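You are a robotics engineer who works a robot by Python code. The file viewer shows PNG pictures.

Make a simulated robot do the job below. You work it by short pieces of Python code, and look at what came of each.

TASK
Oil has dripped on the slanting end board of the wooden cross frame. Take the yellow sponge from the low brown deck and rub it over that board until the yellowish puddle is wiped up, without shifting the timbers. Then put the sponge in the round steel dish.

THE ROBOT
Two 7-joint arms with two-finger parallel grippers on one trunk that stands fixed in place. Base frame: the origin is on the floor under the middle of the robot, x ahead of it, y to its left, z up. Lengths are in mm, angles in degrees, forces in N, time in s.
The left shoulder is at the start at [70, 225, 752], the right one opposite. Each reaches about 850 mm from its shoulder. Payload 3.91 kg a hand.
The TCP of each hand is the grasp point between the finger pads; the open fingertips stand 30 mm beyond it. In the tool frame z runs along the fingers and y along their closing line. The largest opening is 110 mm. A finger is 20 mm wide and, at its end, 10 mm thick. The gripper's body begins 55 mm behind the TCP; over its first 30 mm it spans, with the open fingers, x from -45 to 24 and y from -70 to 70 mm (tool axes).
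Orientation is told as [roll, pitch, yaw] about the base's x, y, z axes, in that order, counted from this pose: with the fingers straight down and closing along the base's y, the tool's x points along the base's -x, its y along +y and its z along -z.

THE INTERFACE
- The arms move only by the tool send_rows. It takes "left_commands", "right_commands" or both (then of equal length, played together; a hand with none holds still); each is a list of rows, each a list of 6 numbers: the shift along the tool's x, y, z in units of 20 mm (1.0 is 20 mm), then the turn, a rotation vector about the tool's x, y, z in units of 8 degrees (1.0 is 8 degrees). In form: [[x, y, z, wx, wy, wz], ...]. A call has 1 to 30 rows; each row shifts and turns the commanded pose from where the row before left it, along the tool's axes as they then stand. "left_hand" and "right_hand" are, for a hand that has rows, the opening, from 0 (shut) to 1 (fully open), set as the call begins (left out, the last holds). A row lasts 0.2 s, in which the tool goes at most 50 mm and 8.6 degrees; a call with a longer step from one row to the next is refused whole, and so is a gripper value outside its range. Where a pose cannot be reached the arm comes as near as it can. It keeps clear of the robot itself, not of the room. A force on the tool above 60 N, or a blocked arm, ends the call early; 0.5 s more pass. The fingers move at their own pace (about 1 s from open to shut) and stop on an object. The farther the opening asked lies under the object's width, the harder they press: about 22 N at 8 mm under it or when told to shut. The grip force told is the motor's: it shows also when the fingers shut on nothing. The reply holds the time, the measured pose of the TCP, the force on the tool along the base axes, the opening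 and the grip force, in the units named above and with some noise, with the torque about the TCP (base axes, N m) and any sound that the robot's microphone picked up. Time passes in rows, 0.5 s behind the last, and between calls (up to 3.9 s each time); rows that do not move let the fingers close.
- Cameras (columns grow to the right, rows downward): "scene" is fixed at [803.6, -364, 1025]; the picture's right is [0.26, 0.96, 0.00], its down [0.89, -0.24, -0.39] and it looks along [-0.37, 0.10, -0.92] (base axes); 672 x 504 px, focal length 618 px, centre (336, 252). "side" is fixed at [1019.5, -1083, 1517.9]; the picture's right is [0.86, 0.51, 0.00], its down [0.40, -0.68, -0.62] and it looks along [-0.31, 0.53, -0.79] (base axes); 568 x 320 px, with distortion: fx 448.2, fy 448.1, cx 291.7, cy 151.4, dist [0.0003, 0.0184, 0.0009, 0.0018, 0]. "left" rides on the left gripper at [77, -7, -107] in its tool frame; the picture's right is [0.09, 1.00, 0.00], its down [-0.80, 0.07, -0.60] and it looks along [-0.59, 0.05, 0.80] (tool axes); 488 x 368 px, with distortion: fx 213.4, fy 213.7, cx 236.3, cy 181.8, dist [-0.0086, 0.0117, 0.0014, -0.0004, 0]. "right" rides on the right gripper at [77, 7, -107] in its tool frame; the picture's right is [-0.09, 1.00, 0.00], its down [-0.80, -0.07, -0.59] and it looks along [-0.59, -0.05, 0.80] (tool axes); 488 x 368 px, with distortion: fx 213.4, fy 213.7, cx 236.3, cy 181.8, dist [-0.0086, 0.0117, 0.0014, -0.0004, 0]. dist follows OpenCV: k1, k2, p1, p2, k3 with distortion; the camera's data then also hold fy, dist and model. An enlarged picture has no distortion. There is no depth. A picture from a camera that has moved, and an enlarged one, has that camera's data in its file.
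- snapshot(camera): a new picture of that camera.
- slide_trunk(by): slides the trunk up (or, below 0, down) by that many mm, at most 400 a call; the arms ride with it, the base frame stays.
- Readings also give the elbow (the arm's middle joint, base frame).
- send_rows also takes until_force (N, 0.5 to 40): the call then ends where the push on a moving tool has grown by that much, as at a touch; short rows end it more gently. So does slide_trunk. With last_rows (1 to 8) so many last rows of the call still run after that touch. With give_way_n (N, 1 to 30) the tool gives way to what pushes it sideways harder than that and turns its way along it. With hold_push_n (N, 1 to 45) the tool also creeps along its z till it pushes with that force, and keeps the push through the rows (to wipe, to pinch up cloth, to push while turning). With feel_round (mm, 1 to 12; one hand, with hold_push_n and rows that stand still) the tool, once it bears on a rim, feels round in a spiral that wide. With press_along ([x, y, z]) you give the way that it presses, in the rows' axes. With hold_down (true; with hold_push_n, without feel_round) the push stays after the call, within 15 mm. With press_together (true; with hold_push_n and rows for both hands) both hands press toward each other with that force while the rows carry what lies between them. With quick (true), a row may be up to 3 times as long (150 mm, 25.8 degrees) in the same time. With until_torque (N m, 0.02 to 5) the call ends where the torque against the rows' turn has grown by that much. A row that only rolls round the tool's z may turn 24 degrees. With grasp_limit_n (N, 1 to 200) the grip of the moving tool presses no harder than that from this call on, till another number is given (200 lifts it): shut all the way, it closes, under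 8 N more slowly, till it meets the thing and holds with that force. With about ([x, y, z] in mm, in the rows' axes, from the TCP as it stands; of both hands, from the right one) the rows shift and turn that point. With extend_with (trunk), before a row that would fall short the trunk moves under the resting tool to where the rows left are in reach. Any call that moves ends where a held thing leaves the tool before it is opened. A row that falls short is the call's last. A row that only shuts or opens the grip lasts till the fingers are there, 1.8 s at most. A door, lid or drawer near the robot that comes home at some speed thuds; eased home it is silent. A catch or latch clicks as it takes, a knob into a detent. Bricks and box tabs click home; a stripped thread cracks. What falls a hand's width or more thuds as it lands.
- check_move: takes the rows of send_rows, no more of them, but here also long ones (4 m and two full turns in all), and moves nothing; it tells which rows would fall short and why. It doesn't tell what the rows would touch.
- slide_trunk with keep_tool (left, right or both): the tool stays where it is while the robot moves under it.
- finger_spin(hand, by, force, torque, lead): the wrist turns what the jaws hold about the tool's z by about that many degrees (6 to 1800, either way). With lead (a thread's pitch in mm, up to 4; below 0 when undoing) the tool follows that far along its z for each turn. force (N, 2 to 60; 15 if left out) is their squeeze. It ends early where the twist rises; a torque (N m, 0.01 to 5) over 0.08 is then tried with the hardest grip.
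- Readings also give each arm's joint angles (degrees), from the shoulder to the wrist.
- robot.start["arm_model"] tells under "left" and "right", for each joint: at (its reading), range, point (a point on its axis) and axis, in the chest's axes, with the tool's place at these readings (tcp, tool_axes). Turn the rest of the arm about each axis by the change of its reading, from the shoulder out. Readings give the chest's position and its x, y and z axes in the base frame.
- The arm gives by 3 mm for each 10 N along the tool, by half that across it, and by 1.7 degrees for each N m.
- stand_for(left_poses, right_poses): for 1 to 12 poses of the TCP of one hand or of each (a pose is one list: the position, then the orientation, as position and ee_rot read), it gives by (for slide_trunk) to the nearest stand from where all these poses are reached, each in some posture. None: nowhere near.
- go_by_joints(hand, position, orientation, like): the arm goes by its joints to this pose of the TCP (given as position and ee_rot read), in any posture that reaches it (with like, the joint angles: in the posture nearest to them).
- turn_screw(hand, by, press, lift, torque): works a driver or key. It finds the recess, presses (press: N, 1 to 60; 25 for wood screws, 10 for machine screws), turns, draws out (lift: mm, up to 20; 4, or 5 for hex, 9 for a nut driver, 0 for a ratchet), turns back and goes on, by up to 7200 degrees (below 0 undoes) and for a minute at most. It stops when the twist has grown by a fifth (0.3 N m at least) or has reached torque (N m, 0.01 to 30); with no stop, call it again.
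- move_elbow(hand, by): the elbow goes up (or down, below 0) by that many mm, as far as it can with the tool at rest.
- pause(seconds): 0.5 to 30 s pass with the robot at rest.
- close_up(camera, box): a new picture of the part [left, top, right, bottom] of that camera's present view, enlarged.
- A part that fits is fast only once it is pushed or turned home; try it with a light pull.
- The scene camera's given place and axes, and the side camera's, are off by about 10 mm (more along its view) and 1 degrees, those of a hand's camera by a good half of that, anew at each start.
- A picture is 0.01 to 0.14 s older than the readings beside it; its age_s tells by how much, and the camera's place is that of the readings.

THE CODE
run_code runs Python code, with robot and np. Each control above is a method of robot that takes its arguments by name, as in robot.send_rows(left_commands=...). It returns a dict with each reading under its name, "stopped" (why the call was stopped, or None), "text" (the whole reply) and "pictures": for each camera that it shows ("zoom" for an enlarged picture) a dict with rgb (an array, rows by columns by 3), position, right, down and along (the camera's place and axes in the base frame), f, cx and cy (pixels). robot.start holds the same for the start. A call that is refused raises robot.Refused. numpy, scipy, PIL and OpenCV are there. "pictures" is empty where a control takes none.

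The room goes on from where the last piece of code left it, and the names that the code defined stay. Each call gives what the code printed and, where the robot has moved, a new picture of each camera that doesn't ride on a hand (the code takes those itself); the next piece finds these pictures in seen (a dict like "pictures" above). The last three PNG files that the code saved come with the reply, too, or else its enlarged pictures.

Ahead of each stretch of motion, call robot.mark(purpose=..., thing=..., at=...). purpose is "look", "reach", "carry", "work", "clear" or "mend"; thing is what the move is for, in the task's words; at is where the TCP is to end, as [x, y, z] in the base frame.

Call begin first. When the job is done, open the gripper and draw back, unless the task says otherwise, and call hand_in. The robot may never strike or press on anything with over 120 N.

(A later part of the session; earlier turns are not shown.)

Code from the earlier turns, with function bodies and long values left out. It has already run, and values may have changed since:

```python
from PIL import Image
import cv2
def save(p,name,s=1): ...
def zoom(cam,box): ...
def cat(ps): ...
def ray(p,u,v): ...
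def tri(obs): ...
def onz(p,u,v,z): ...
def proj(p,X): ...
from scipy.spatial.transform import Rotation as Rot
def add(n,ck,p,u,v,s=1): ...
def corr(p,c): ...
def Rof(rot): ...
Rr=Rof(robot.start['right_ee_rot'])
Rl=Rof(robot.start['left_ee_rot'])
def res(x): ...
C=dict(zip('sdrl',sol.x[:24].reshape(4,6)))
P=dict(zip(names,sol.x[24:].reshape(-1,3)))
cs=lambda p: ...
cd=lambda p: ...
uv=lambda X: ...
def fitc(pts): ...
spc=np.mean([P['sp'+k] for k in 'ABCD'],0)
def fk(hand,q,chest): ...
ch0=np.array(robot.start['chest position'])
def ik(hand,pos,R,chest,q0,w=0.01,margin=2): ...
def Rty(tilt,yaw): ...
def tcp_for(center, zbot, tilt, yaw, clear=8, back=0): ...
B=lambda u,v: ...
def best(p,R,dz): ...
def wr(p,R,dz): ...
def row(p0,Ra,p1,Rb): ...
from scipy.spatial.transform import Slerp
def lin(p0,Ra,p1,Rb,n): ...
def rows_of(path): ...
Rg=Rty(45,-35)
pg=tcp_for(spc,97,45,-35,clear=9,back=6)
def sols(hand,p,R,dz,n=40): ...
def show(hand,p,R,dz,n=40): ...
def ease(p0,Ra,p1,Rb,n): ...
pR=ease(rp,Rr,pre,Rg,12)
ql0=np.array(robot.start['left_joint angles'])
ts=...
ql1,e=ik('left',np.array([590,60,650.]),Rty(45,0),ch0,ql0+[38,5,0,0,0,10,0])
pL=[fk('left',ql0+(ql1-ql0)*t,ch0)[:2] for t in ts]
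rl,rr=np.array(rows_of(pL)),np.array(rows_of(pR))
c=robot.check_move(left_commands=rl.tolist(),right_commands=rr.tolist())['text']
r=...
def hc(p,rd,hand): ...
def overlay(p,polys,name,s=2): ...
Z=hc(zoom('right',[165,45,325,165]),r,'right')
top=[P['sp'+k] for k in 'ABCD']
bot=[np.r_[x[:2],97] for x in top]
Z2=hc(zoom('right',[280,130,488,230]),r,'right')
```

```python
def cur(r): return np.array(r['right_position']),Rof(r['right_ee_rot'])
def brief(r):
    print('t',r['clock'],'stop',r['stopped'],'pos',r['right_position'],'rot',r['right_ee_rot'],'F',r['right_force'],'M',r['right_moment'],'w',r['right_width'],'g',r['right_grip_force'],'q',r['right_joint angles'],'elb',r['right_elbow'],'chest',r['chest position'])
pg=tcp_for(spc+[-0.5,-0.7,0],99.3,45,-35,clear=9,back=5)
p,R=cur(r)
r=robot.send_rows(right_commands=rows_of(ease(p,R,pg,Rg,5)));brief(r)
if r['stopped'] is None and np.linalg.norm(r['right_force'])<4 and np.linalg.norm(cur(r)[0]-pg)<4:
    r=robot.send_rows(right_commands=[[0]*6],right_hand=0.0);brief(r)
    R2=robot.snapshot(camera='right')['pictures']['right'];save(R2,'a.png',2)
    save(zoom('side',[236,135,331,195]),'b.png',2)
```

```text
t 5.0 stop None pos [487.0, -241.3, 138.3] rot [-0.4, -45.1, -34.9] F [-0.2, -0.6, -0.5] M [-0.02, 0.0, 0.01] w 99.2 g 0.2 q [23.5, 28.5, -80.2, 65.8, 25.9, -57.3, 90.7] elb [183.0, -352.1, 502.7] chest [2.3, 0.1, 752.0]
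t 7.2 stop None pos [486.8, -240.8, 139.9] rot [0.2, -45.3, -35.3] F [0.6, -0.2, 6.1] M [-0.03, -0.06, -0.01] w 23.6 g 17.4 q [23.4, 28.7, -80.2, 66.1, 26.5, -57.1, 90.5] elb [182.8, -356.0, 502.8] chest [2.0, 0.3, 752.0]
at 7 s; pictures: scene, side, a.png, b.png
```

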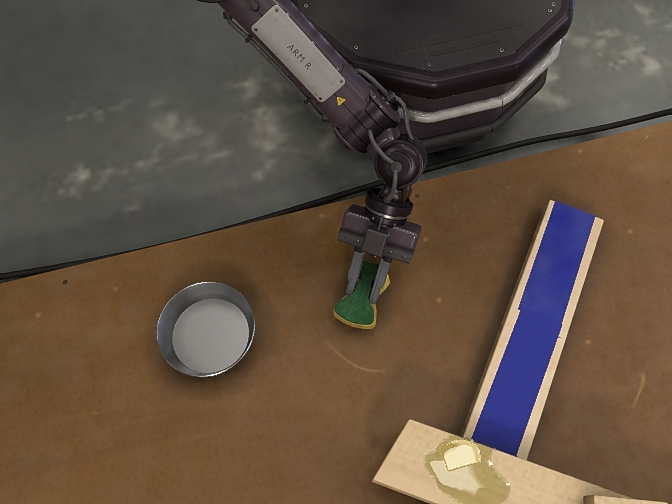

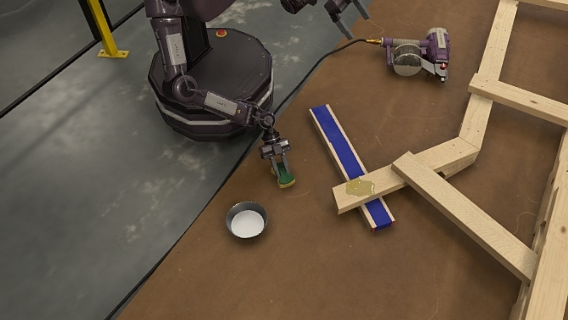

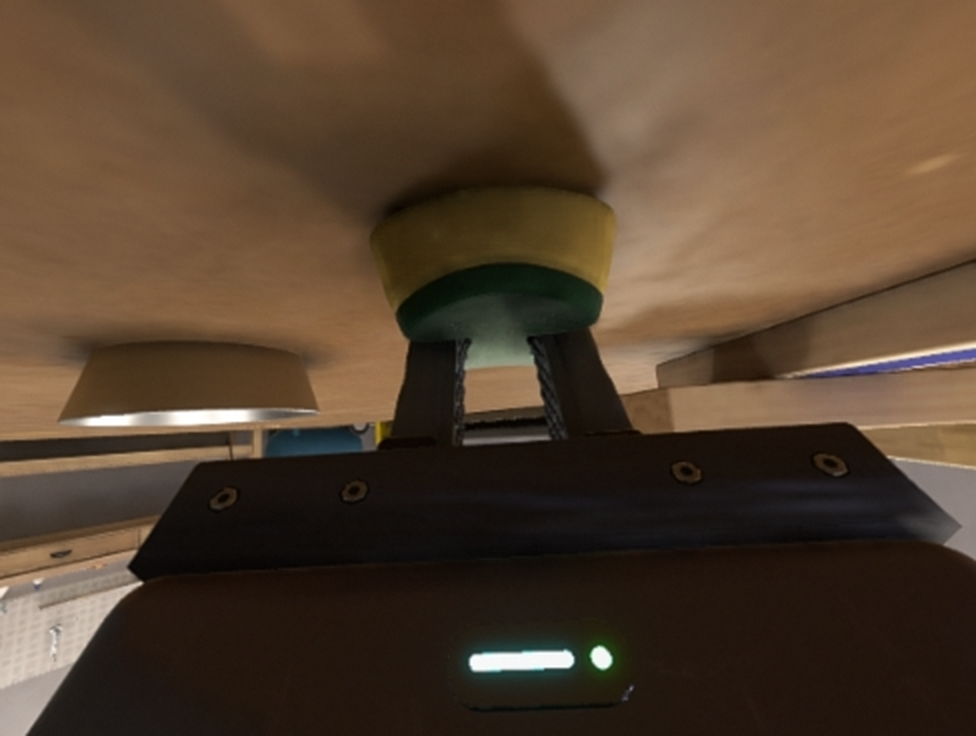

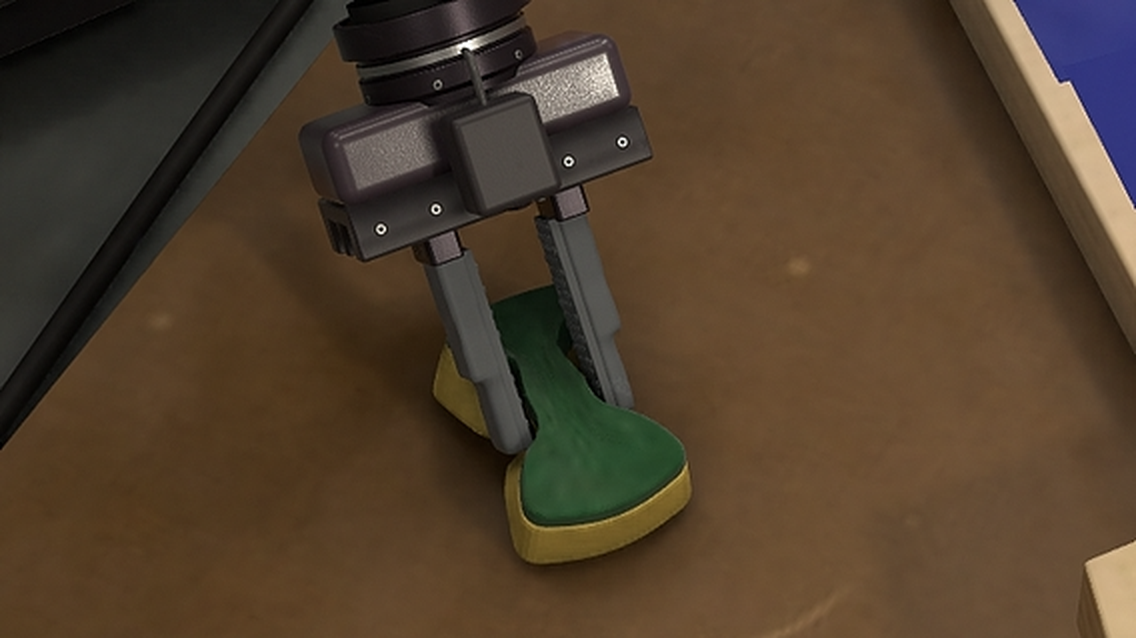

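```python
def bez(ps,Ra,Rb,n,rdelay=0.0):
    from math import comb
    s=Slerp([0,1],Rot.from_matrix([Ra,Rb]));ts=np.linspace(0,1,n+1);ts=0.35*ts+0.65*(ts*ts*(3-2*ts));ps=np.array(ps,float);k=len(ps)-1
    return [(sum(comb(k,i)*t**i*(1-t)**(k-i)*ps[i] for i in range(k+1)),s(float(np.clip((t-rdelay)/(1-rdelay),0,1))).as_matrix()) for t in ts]
p,R=cur(r)
Rw=Rty(45,-12)
path=bez([pg,[495,-244,258],[680,-255,250]],Rg,Rw,11,0.1)
c=robot.check_move(right_commands=rows_of(path))['text'];print(c)
if 'every row' in c:
    robot.mark(purpose='carry',thing='yellow sponge to the slanting end board',at=[680,-255,250])
    r=robot.send_rows(right_commands=rows_of(path),right_hand=0.34);brief(r)
    R2=robot.snapshot(camera='right')['pictures']['right'];save(R2,'a.png',2)
    save(zoom('side',[290,130,400,210]),'b.png',2)
```

```text
every row is in reach
t 9.9 stop None pos [679.9, -256.4, 251.1] rot [0.0, -45.0, -12.3] F [1.9, -1.0, -1.1] M [0.0, 0.0, 0.03] w 39.4 g 6.3 q [40.5, 29.1, -64.4, 56.7, -6.2, -36.4, 78.9] elb [252.2, -356.8, 555.4] chest [2.8, -0.8, 751.6]
at 10 s; pictures: scene, side, a.png, b.png
```

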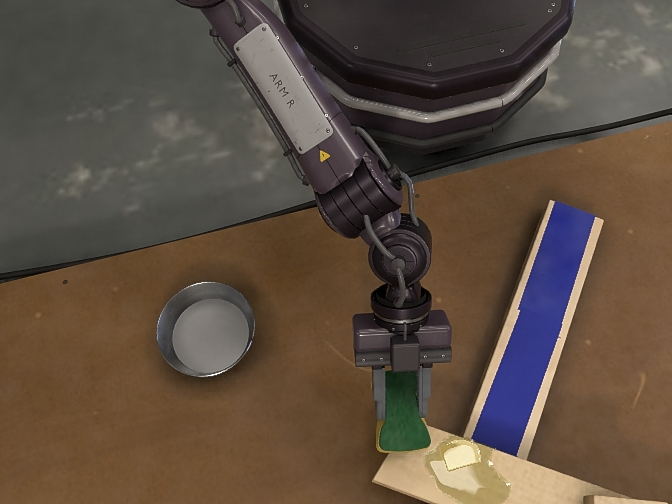

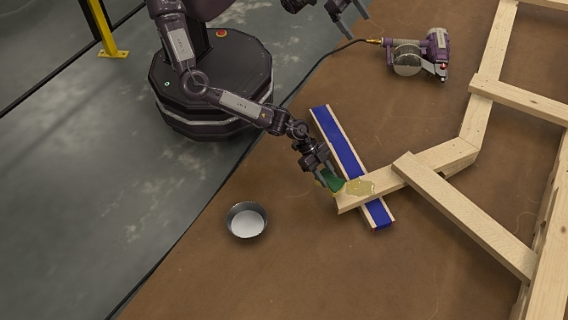

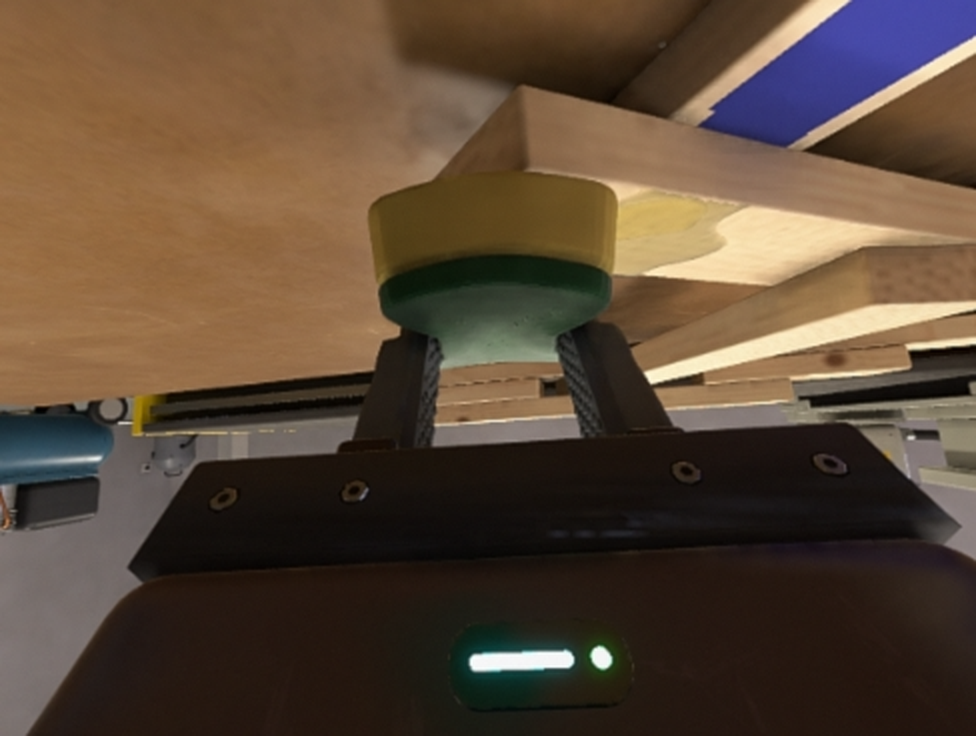

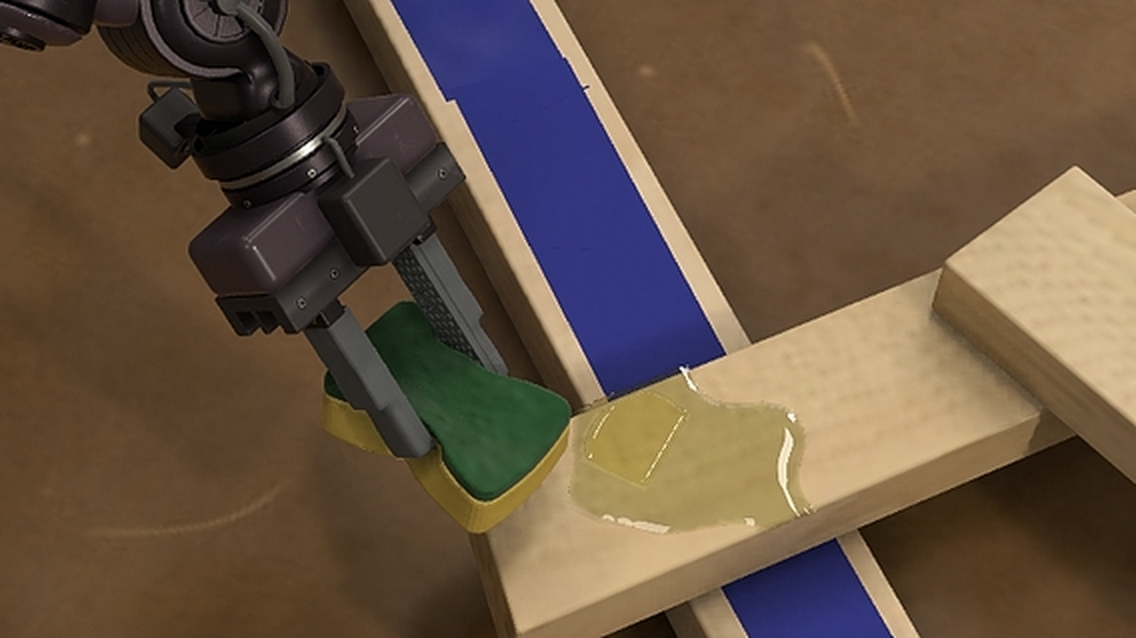

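```python
robot.mark(purpose='carry',thing='yellow sponge to the slanting end board',at=tcp_for(B(25,44),174,45,-12,9,5).round().tolist())
r=robot.slide_trunk(by=-225,keep_tool='right');print(r['text'])
R2=robot.snapshot(camera='right')['pictures']['right']
overlay(hc(R2,r,'right'),[[B(0,0),B(240,0),B(240,88),B(-22,88)]],'a.png')
L1=robot.snapshot(camera='left')['pictures']['left'];save(L1,'b.png',2)
```

```text
clock: 13.8
left_position: [591.4, 58.4, 424.4]
left_ee_rot: [0.2, -44.9, -0.4]
left_force: [-0.6, 0.3, -0.2]
left_moment: [0.01, 0.0, -0.01]
left_width: 110.2
left_grip_force: 0.0
left_joint angles: [38.7, 2.9, -28.3, 108.6, -2.2, -101.6, 30.3]
left_elbow: [270.5, 228.9, 301.9]
right_position: [680.0, -256.9, 251.5]
right_ee_rot: [-0.1, -45.2, -12.3]
right_force: [0.1, 0.1, -0.3]
right_moment: [0.0, 0.03, -0.03]
right_width: 39.4
right_grip_force: 6.7
right_joint angles: [44.9, 38.1, -39.2, 86.0, -46.4, -58.0, 93.3]
right_elbow: [255.7, -401.5, 363.1]
trunk travel left (down, up): [-22.0, 918.0]
chest position: [2.6, -0.1, 525.1]
chest axes: [[1.0, 0.0, -0.0044], [0.0, 1.0, 0.001], [0.0044, -0.001, 1.0]]
at 14 s; pictures: scene, side, a.png, b.png
```

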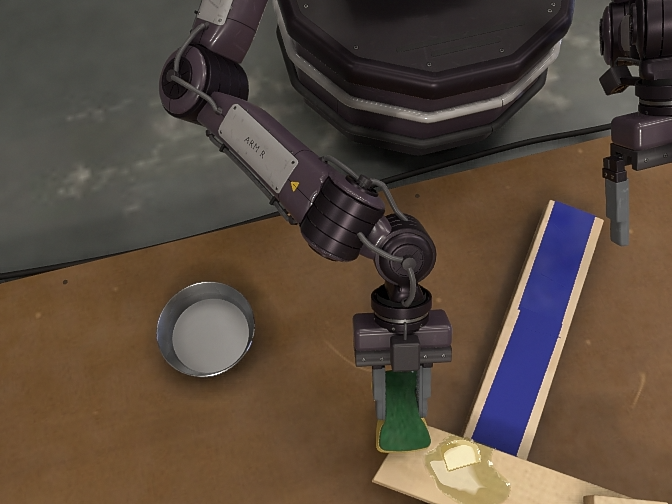

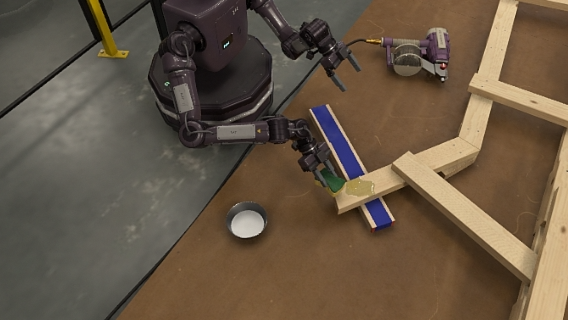

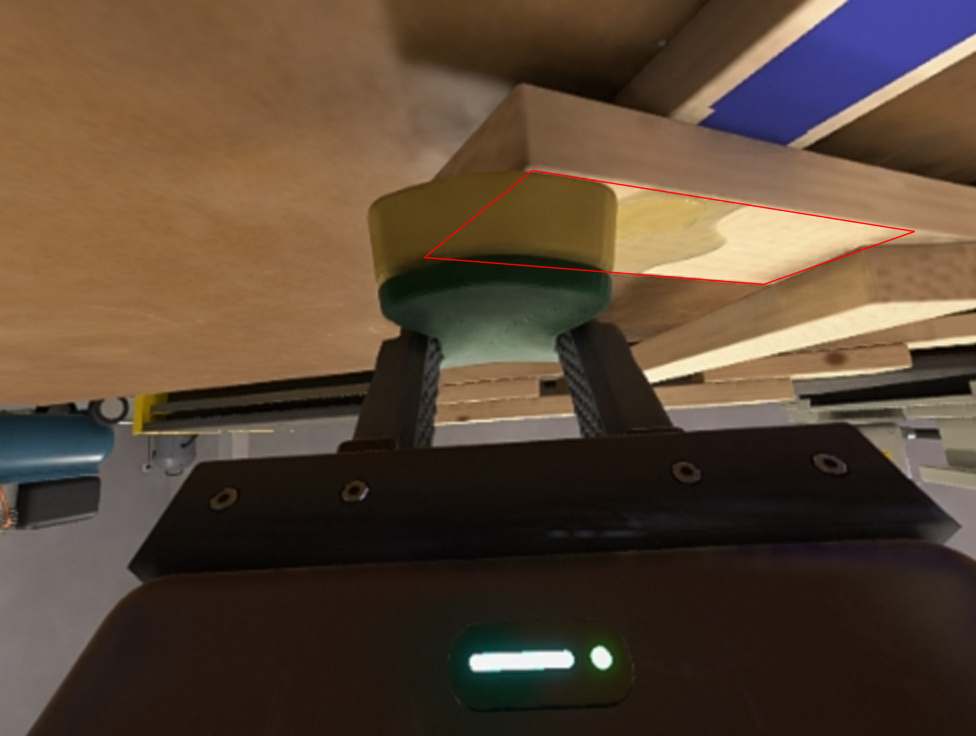

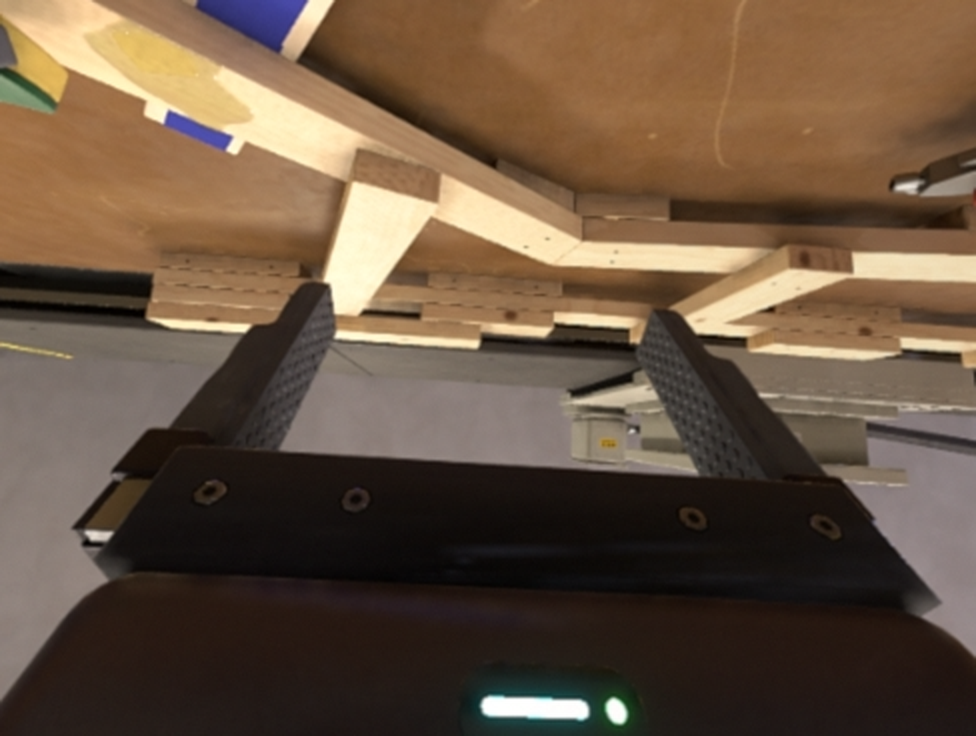

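```python
def W(u,v,z,yaw=-12):
    p=tcp_for(B(u,v),174,45,yaw,9,5);p[2]=z;return p
p,R=cur(r)
for yaw in(-12,-5):
  for uf,vf in[(150,50),(160,54),(170,54)]:
    Ry=Rty(45,yaw)
    path=[(p,R)]+lin(W(22,40,211),Rw,W(uf,36,211,yaw),Ry,7)+lin(W(uf,vf,211,yaw),Ry,W(22,54,211),Rw,7)
    print(yaw,uf,vf,round(wr(W(uf,vf,211,yaw),Ry,-225)),robot.check_move(right_commands=rows_of(path))['text'])
Lref=zoom('left',[10,0,190,135]);save(Lref,'a.png',2)
```

```text
-12 150 50 648 every row is in reach
-12 160 54 657 every row is in reach
-12 170 54 664 every row is in reach
-5 150 50 642 every row is in reach
-5 160 54 652 every row is in reach
-5 170 54 658 every row is in reach
at 14 s; pictures: scene, side, a.png
```

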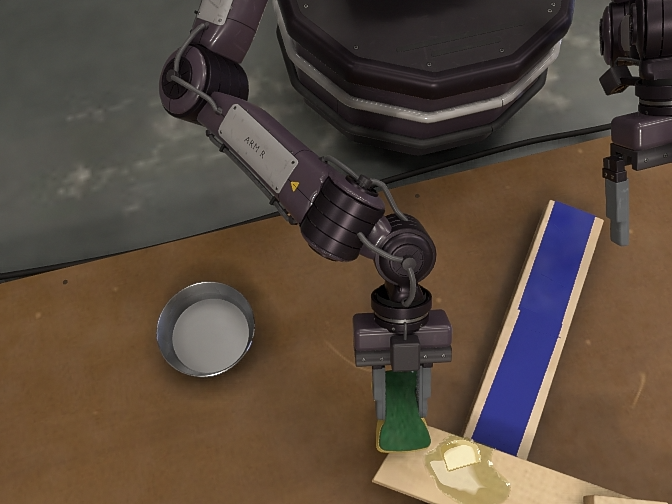

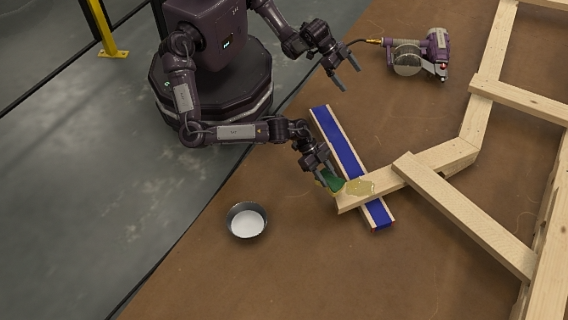

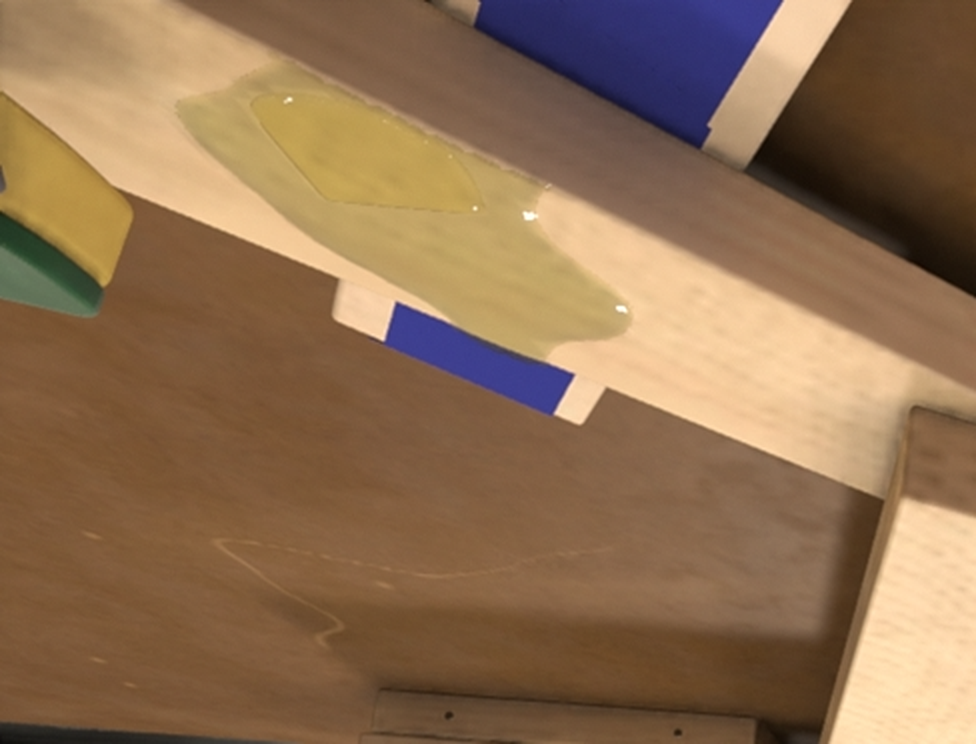

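```python
p,R=cur(r)
robot.mark(purpose='carry',thing='yellow sponge onto the slanting end board',at=W(20,38,213).round().tolist())
p1=W(20,38,223)
r=robot.send_rows(right_commands=rows_of(bez([p,p1+[-8,0,22],p1],R,Rw,5)),right_hand=0.28);brief(r)
if r['stopped'] is None and np.linalg.norm(r['right_force'])<3:
    r=robot.send_rows(right_commands=rows_of(lin(p1,Rw,p1-[0,0,15],Rw,6)),until_force=3);brief(r);print(r['text'][:300])
save(zoom('left',[0,0,190,135]),'a.png',2)
save(zoom('side',[300,145,410,220]),'b.png',2)
R2=robot.snapshot(camera='right')['pictures']['right'];save(R2,'c.png',2)
```

```text
t 15.1 stop None pos [730.5, -247.9, 223.2] rot [0.0, -44.8, -11.9] F [0.8, 0.3, -0.1] M [0.02, -0.02, 0.0] w 33.3 g 7.8 q [51.0, 31.8, -46.2, 70.6, -35.3, -52.3, 84.0] elb [284.0, -369.0, 370.7] chest [2.7, -0.1, 525.1]
t 16.5 stop stopped in row 4 (right hand): the force on the tool changed by as much as was asked; the commanded pose now lies on the row's line, as far along as the tool got pos [730.0, -247.2, 216.5] rot [0.0, -44.8, -11.9] F [0.5, 0.0, 1.7] M [-0.04, 0.03, -0.02] w 33.3 g 8.2 q [50.8, 31.6, -46.7, 70.0, -34.3, -51.9, 83.5] elb [281.8, -371.6, 368.9] chest [2.6, 0.0, 525.1]
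clock: 16.5
left_position: [591.6, 58.2, 425.2]
left_ee_rot: [0.2, -44.9, -0.4]
left_force: [0.4, 1.5, -0.2]
left_moment: [0.0, 0.01, 0.03]
left_width: 110.2
left_grip_force: 0.1
left_joint angles: [38.6, 2.9, -28.3, 108.6, -2.2, -101.5, 30.3]
left_elbow: [270.5, 228.9, 301.9]
right_position: [730.0
at 16 s; pictures: scene, side, a.png, b.png, c.png
```

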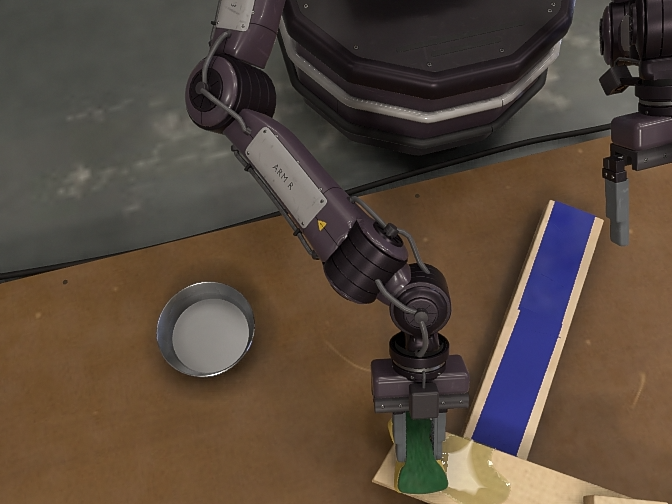

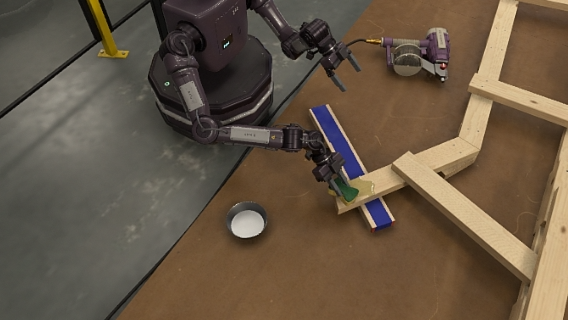

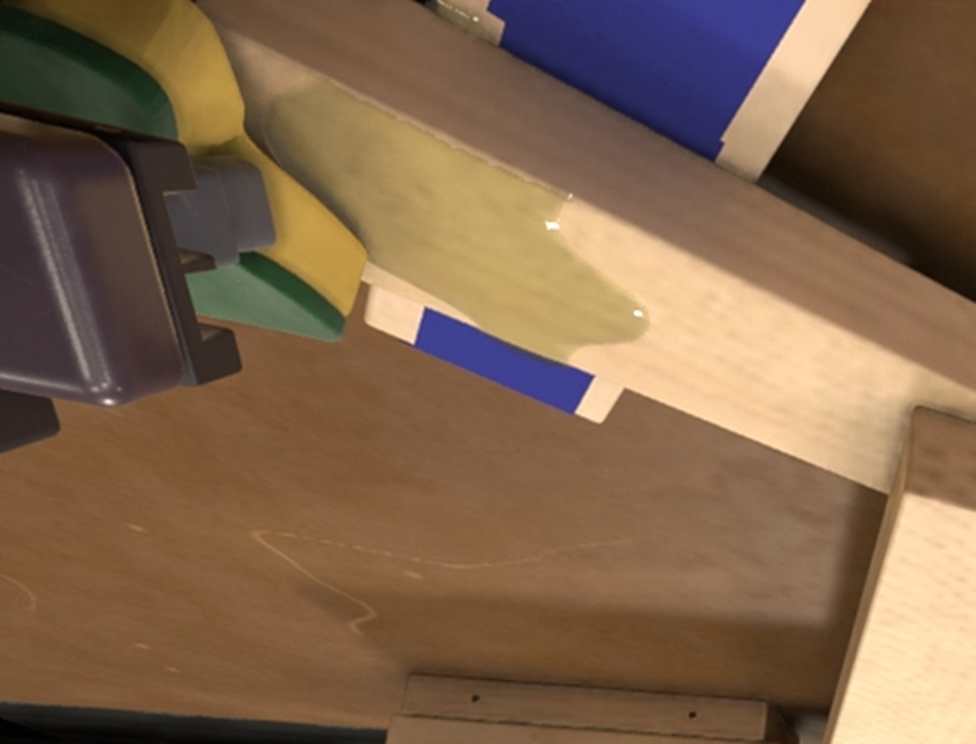

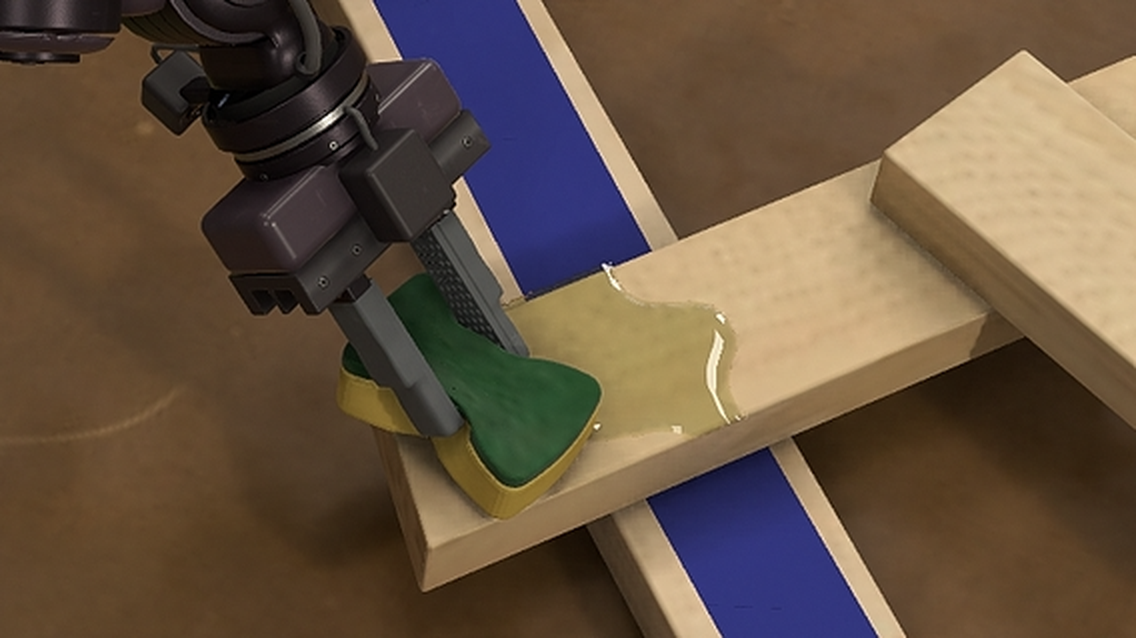

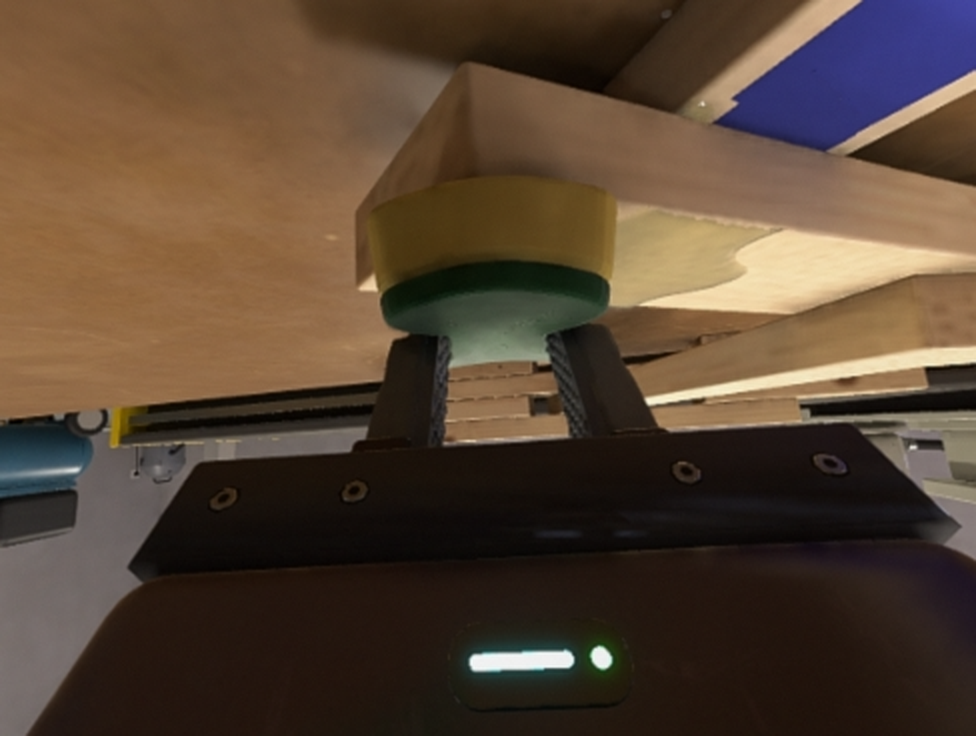

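```python
save(zoom('right',[310,25,392,87]),'a.png',2)
save(zoom('left',[60,0,142,62]),'b.png',2)
save(zoom('scene',[420,400,540,490]),'c.png',1.5)
```

```text
at 16 s; pictures: a.png, b.png, c.png
```

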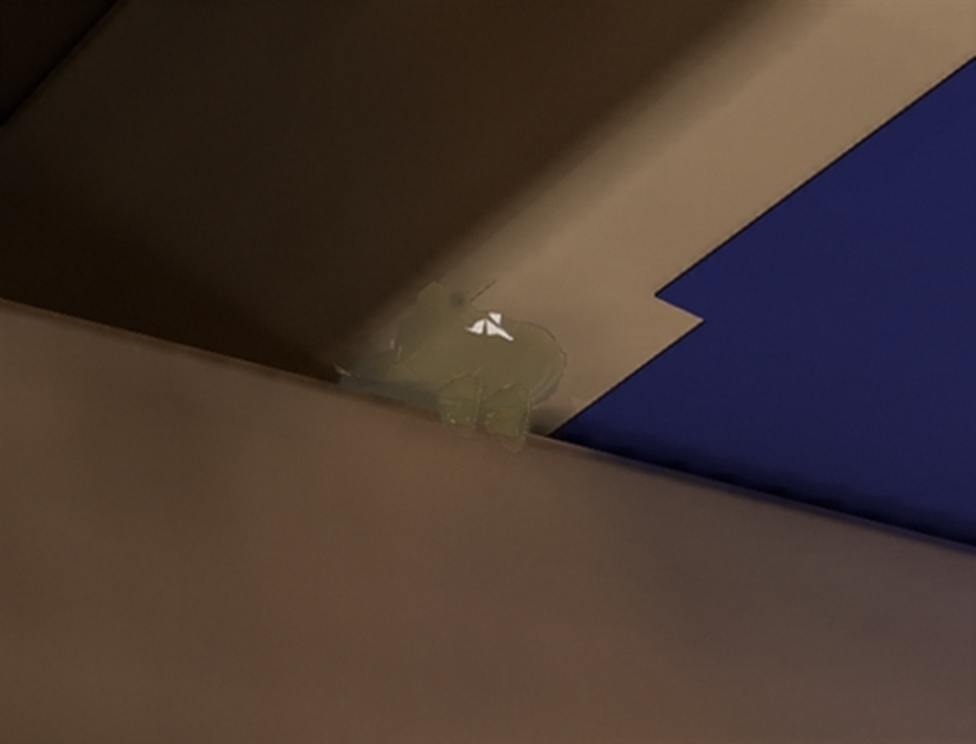

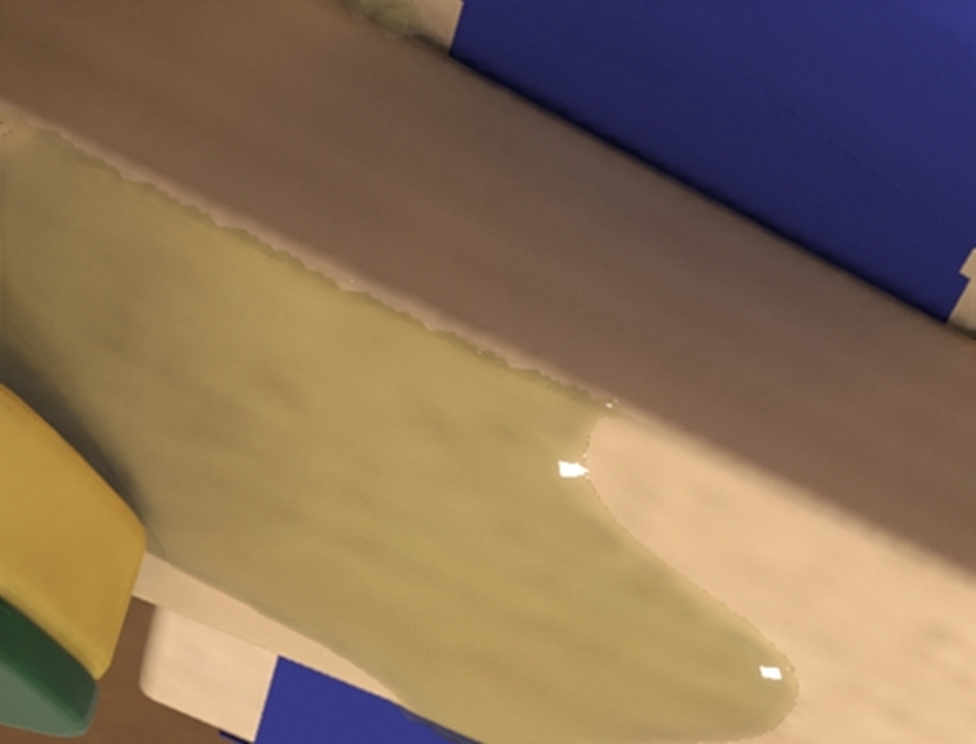

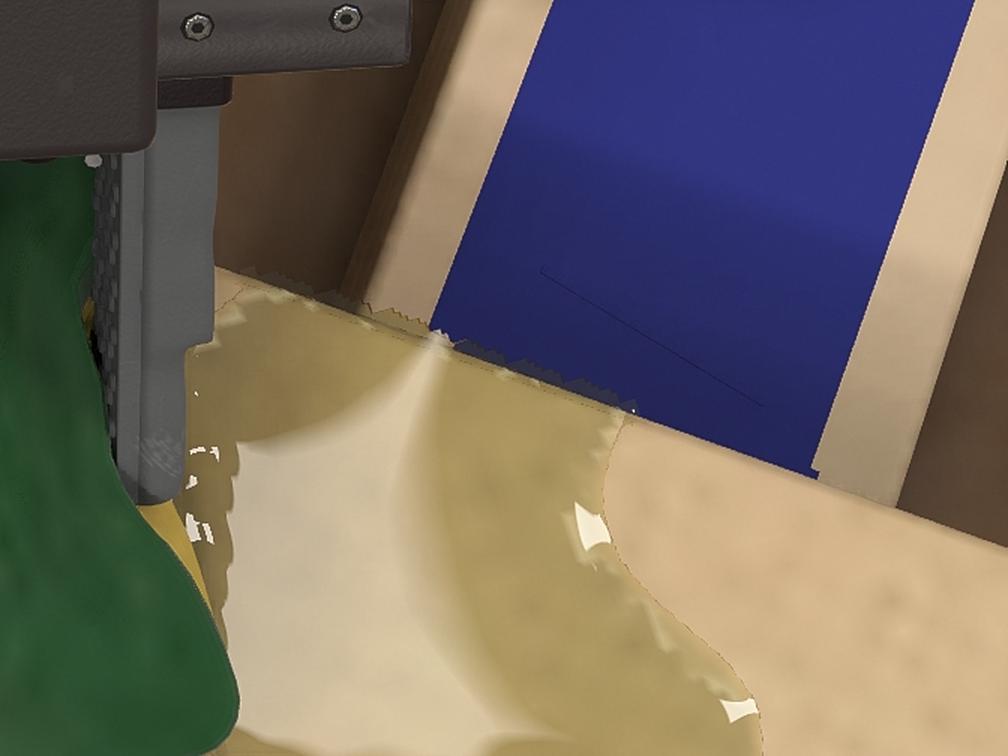

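```python
def wpath(keys,z=216):
    # keys: (row index,u,v,yaw)
    k=np.array(keys,float);n=int(k[-1,0]);o=[]
    from scipy.interpolate import PchipInterpolator as PI
    f=PI(k[:,0],k[:,1:])
    for i in range(n+1):
        u,v,y=f(i);o.append((W(u,v,z,y),Rty(45,y)))
    return o
full=wpath([(0,20,38,-12),(6,38,38,-35),(16,85,40,-35),(22,120,46,-24),(28,155,46,-10)])
print(robot.check_move(right_commands=rows_of(full))['text'])
PA=[0.7071,0,0.7071]
robot.mark(purpose='work',thing='rub the sponge over the oil puddle on the end board',at=full[16][0].round().tolist())
r=robot.send_rows(right_commands=rows_of(full[:17]),hold_push_n=5,press_along=PA);brief(r);print(r['text'][-400:])
def look():
    save(zoom('left',[0,0,190,135]),'a.png',2)
    save(zoom('side',[310,150,420,220]),'b.png',2)
    save(zoom('right',[60,20,420,220]),'c.png',2)
look()
```

```text
every row is in reach
t 20.0 stop None pos [770.7, -188.7, 213.8] rot [-1.0, -44.8, -34.3] F [-1.0, -2.4, 4.7] M [-0.1, 0.05, 0.0] w 33.6 g 9.5 q [61.6, 9.4, -53.8, 42.6, -17.8, -66.7, 88.1] elb [338.3, -255.6, 396.2] chest [2.5, 0.3, 525.2]
ight_moment: [-0.1, 0.05, 0.0]
right_width: 33.6
right_grip_force: 9.5
right_joint angles: [61.6, 9.4, -53.8, 42.6, -17.8, -66.7, 88.1]
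right_elbow: [338.3, -255.6, 396.2]
right joints allow a turn about the tool's z of: [180.0, -350.0]
trunk travel left (down, up): [-21.0, 919.0]
chest position: [2.5, 0.3, 525.2]
chest axes: [[1.0, -0.0001, -0.0042], [0.0001, 1.0, 0.0001], [0.0042, -0.0001, 1.0]]
at 20 s; pictures: scene, side, a.png, b.png, c.png
```

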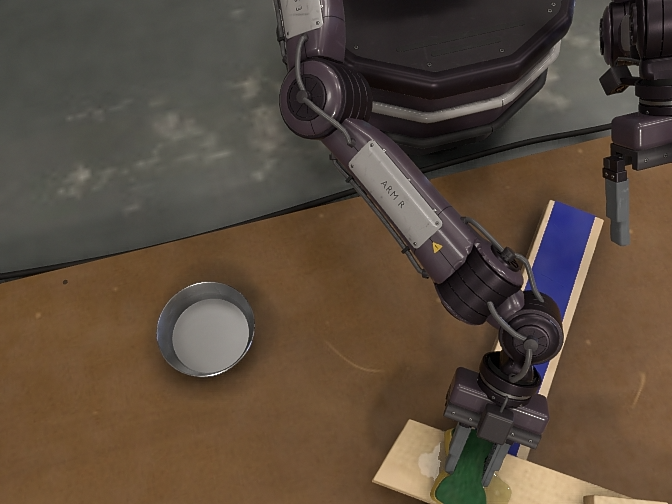

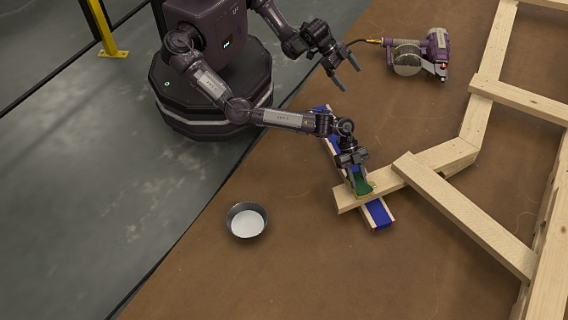

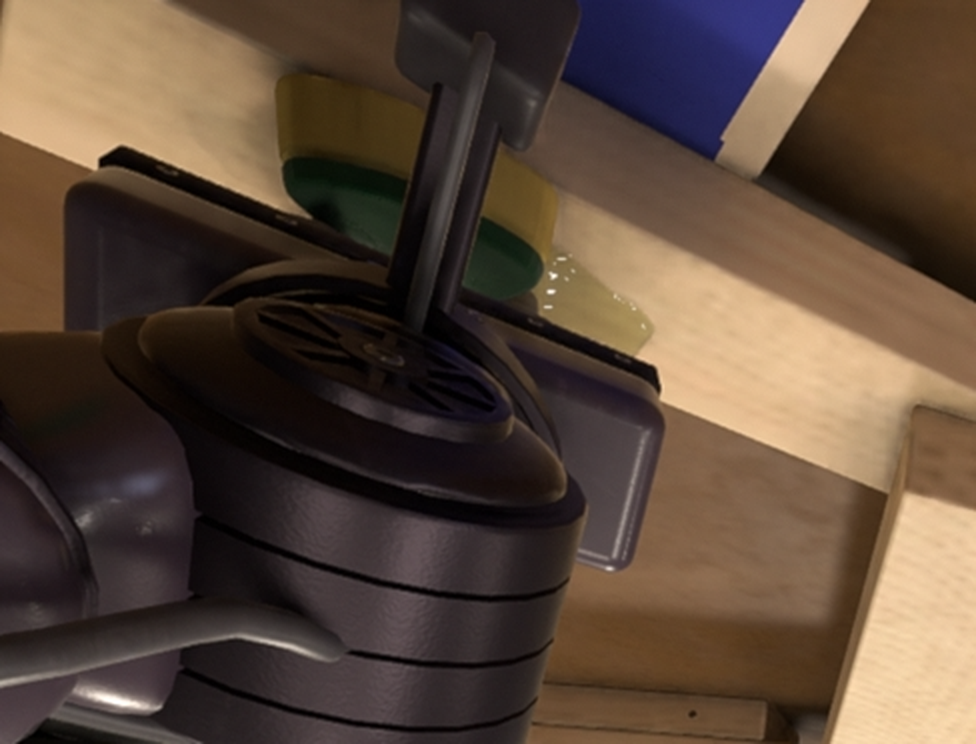

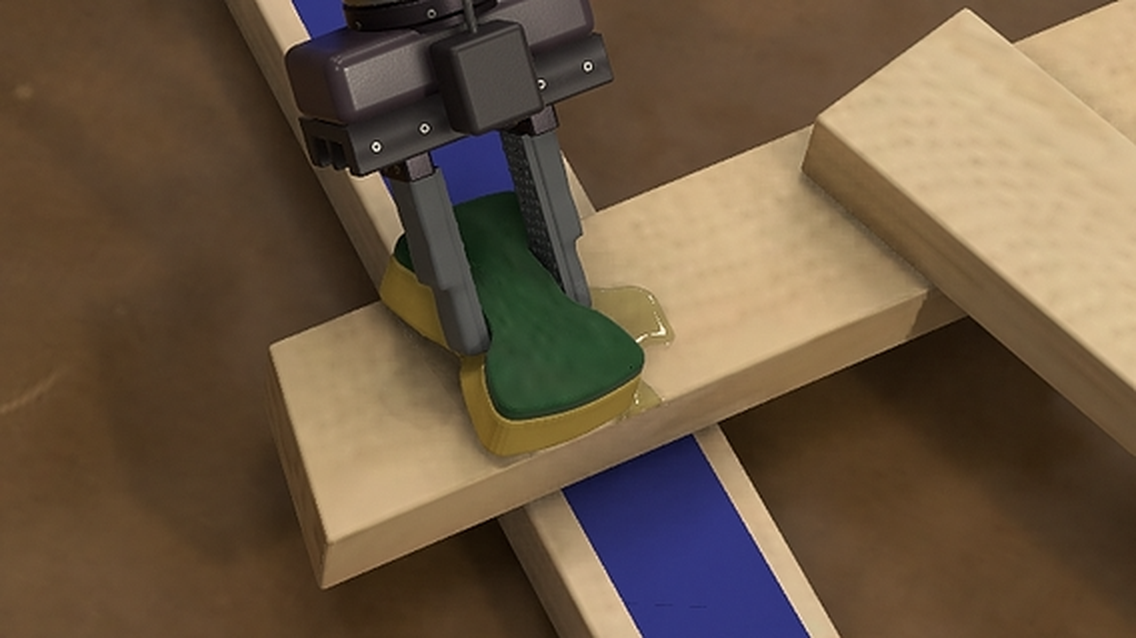

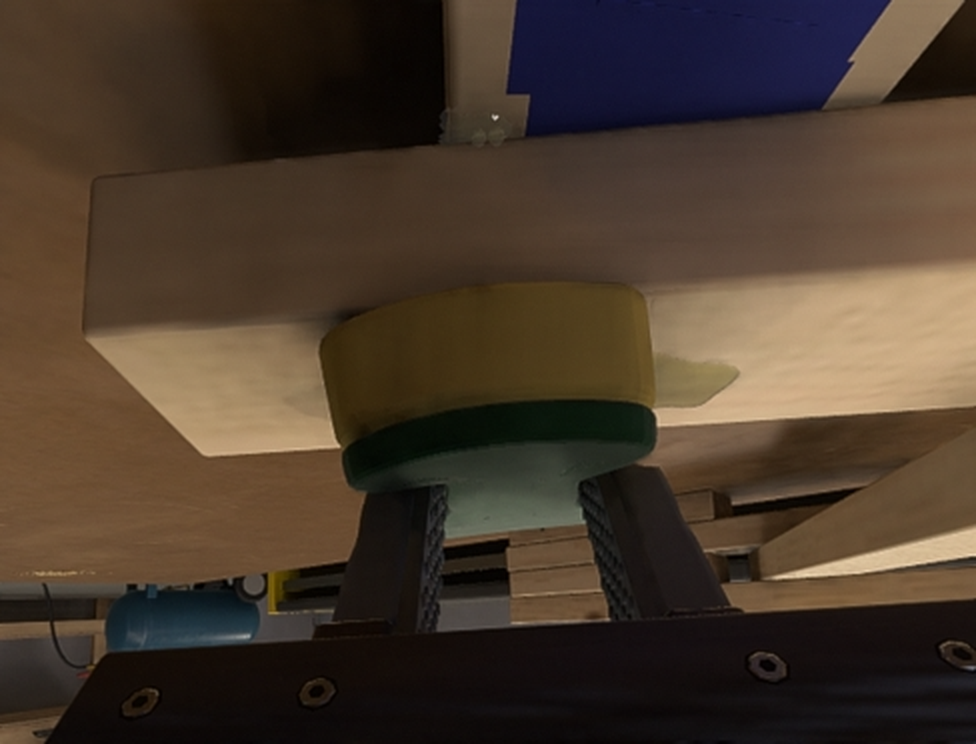

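```python
full=wpath([(0,85,40,-35),(6,120,46,-25),(12,158,48,-12),(17,122,50,-22),(23,70,45,-30),(30,12,42,-25)])
print(robot.check_move(right_commands=rows_of(full))['text'])
robot.mark(purpose='work',thing='rub the sponge over the oil puddle on the end board',at=full[-1][0].round().tolist())
r=robot.send_rows(right_commands=rows_of(full),hold_push_n=6,press_along=PA);brief(r)
def look():
    save(zoom('scene',[400,384,560,504]),'a.png',1.5)
    save(zoom('side',[310,150,420,220]),'b.png',2)
    save(zoom('right',[150,20,488,220]),'c.png',2)
look()
```

```text
every row is in reach
t 26.4 stop None pos [733.1, -249.8, 211.5] rot [0.3, -45.1, -25.0] F [1.8, 2.3, 6.4] M [0.05, -0.09, -0.02] w 33.7 g 9.9 q [49.6, 26.6, -45.6, 67.3, -25.6, -62.9, 84.4] elb [288.9, -348.8, 358.3] chest [2.3, 0.2, 525.2]
at 26 s; pictures: scene, side, a.png, b.png, c.png
```

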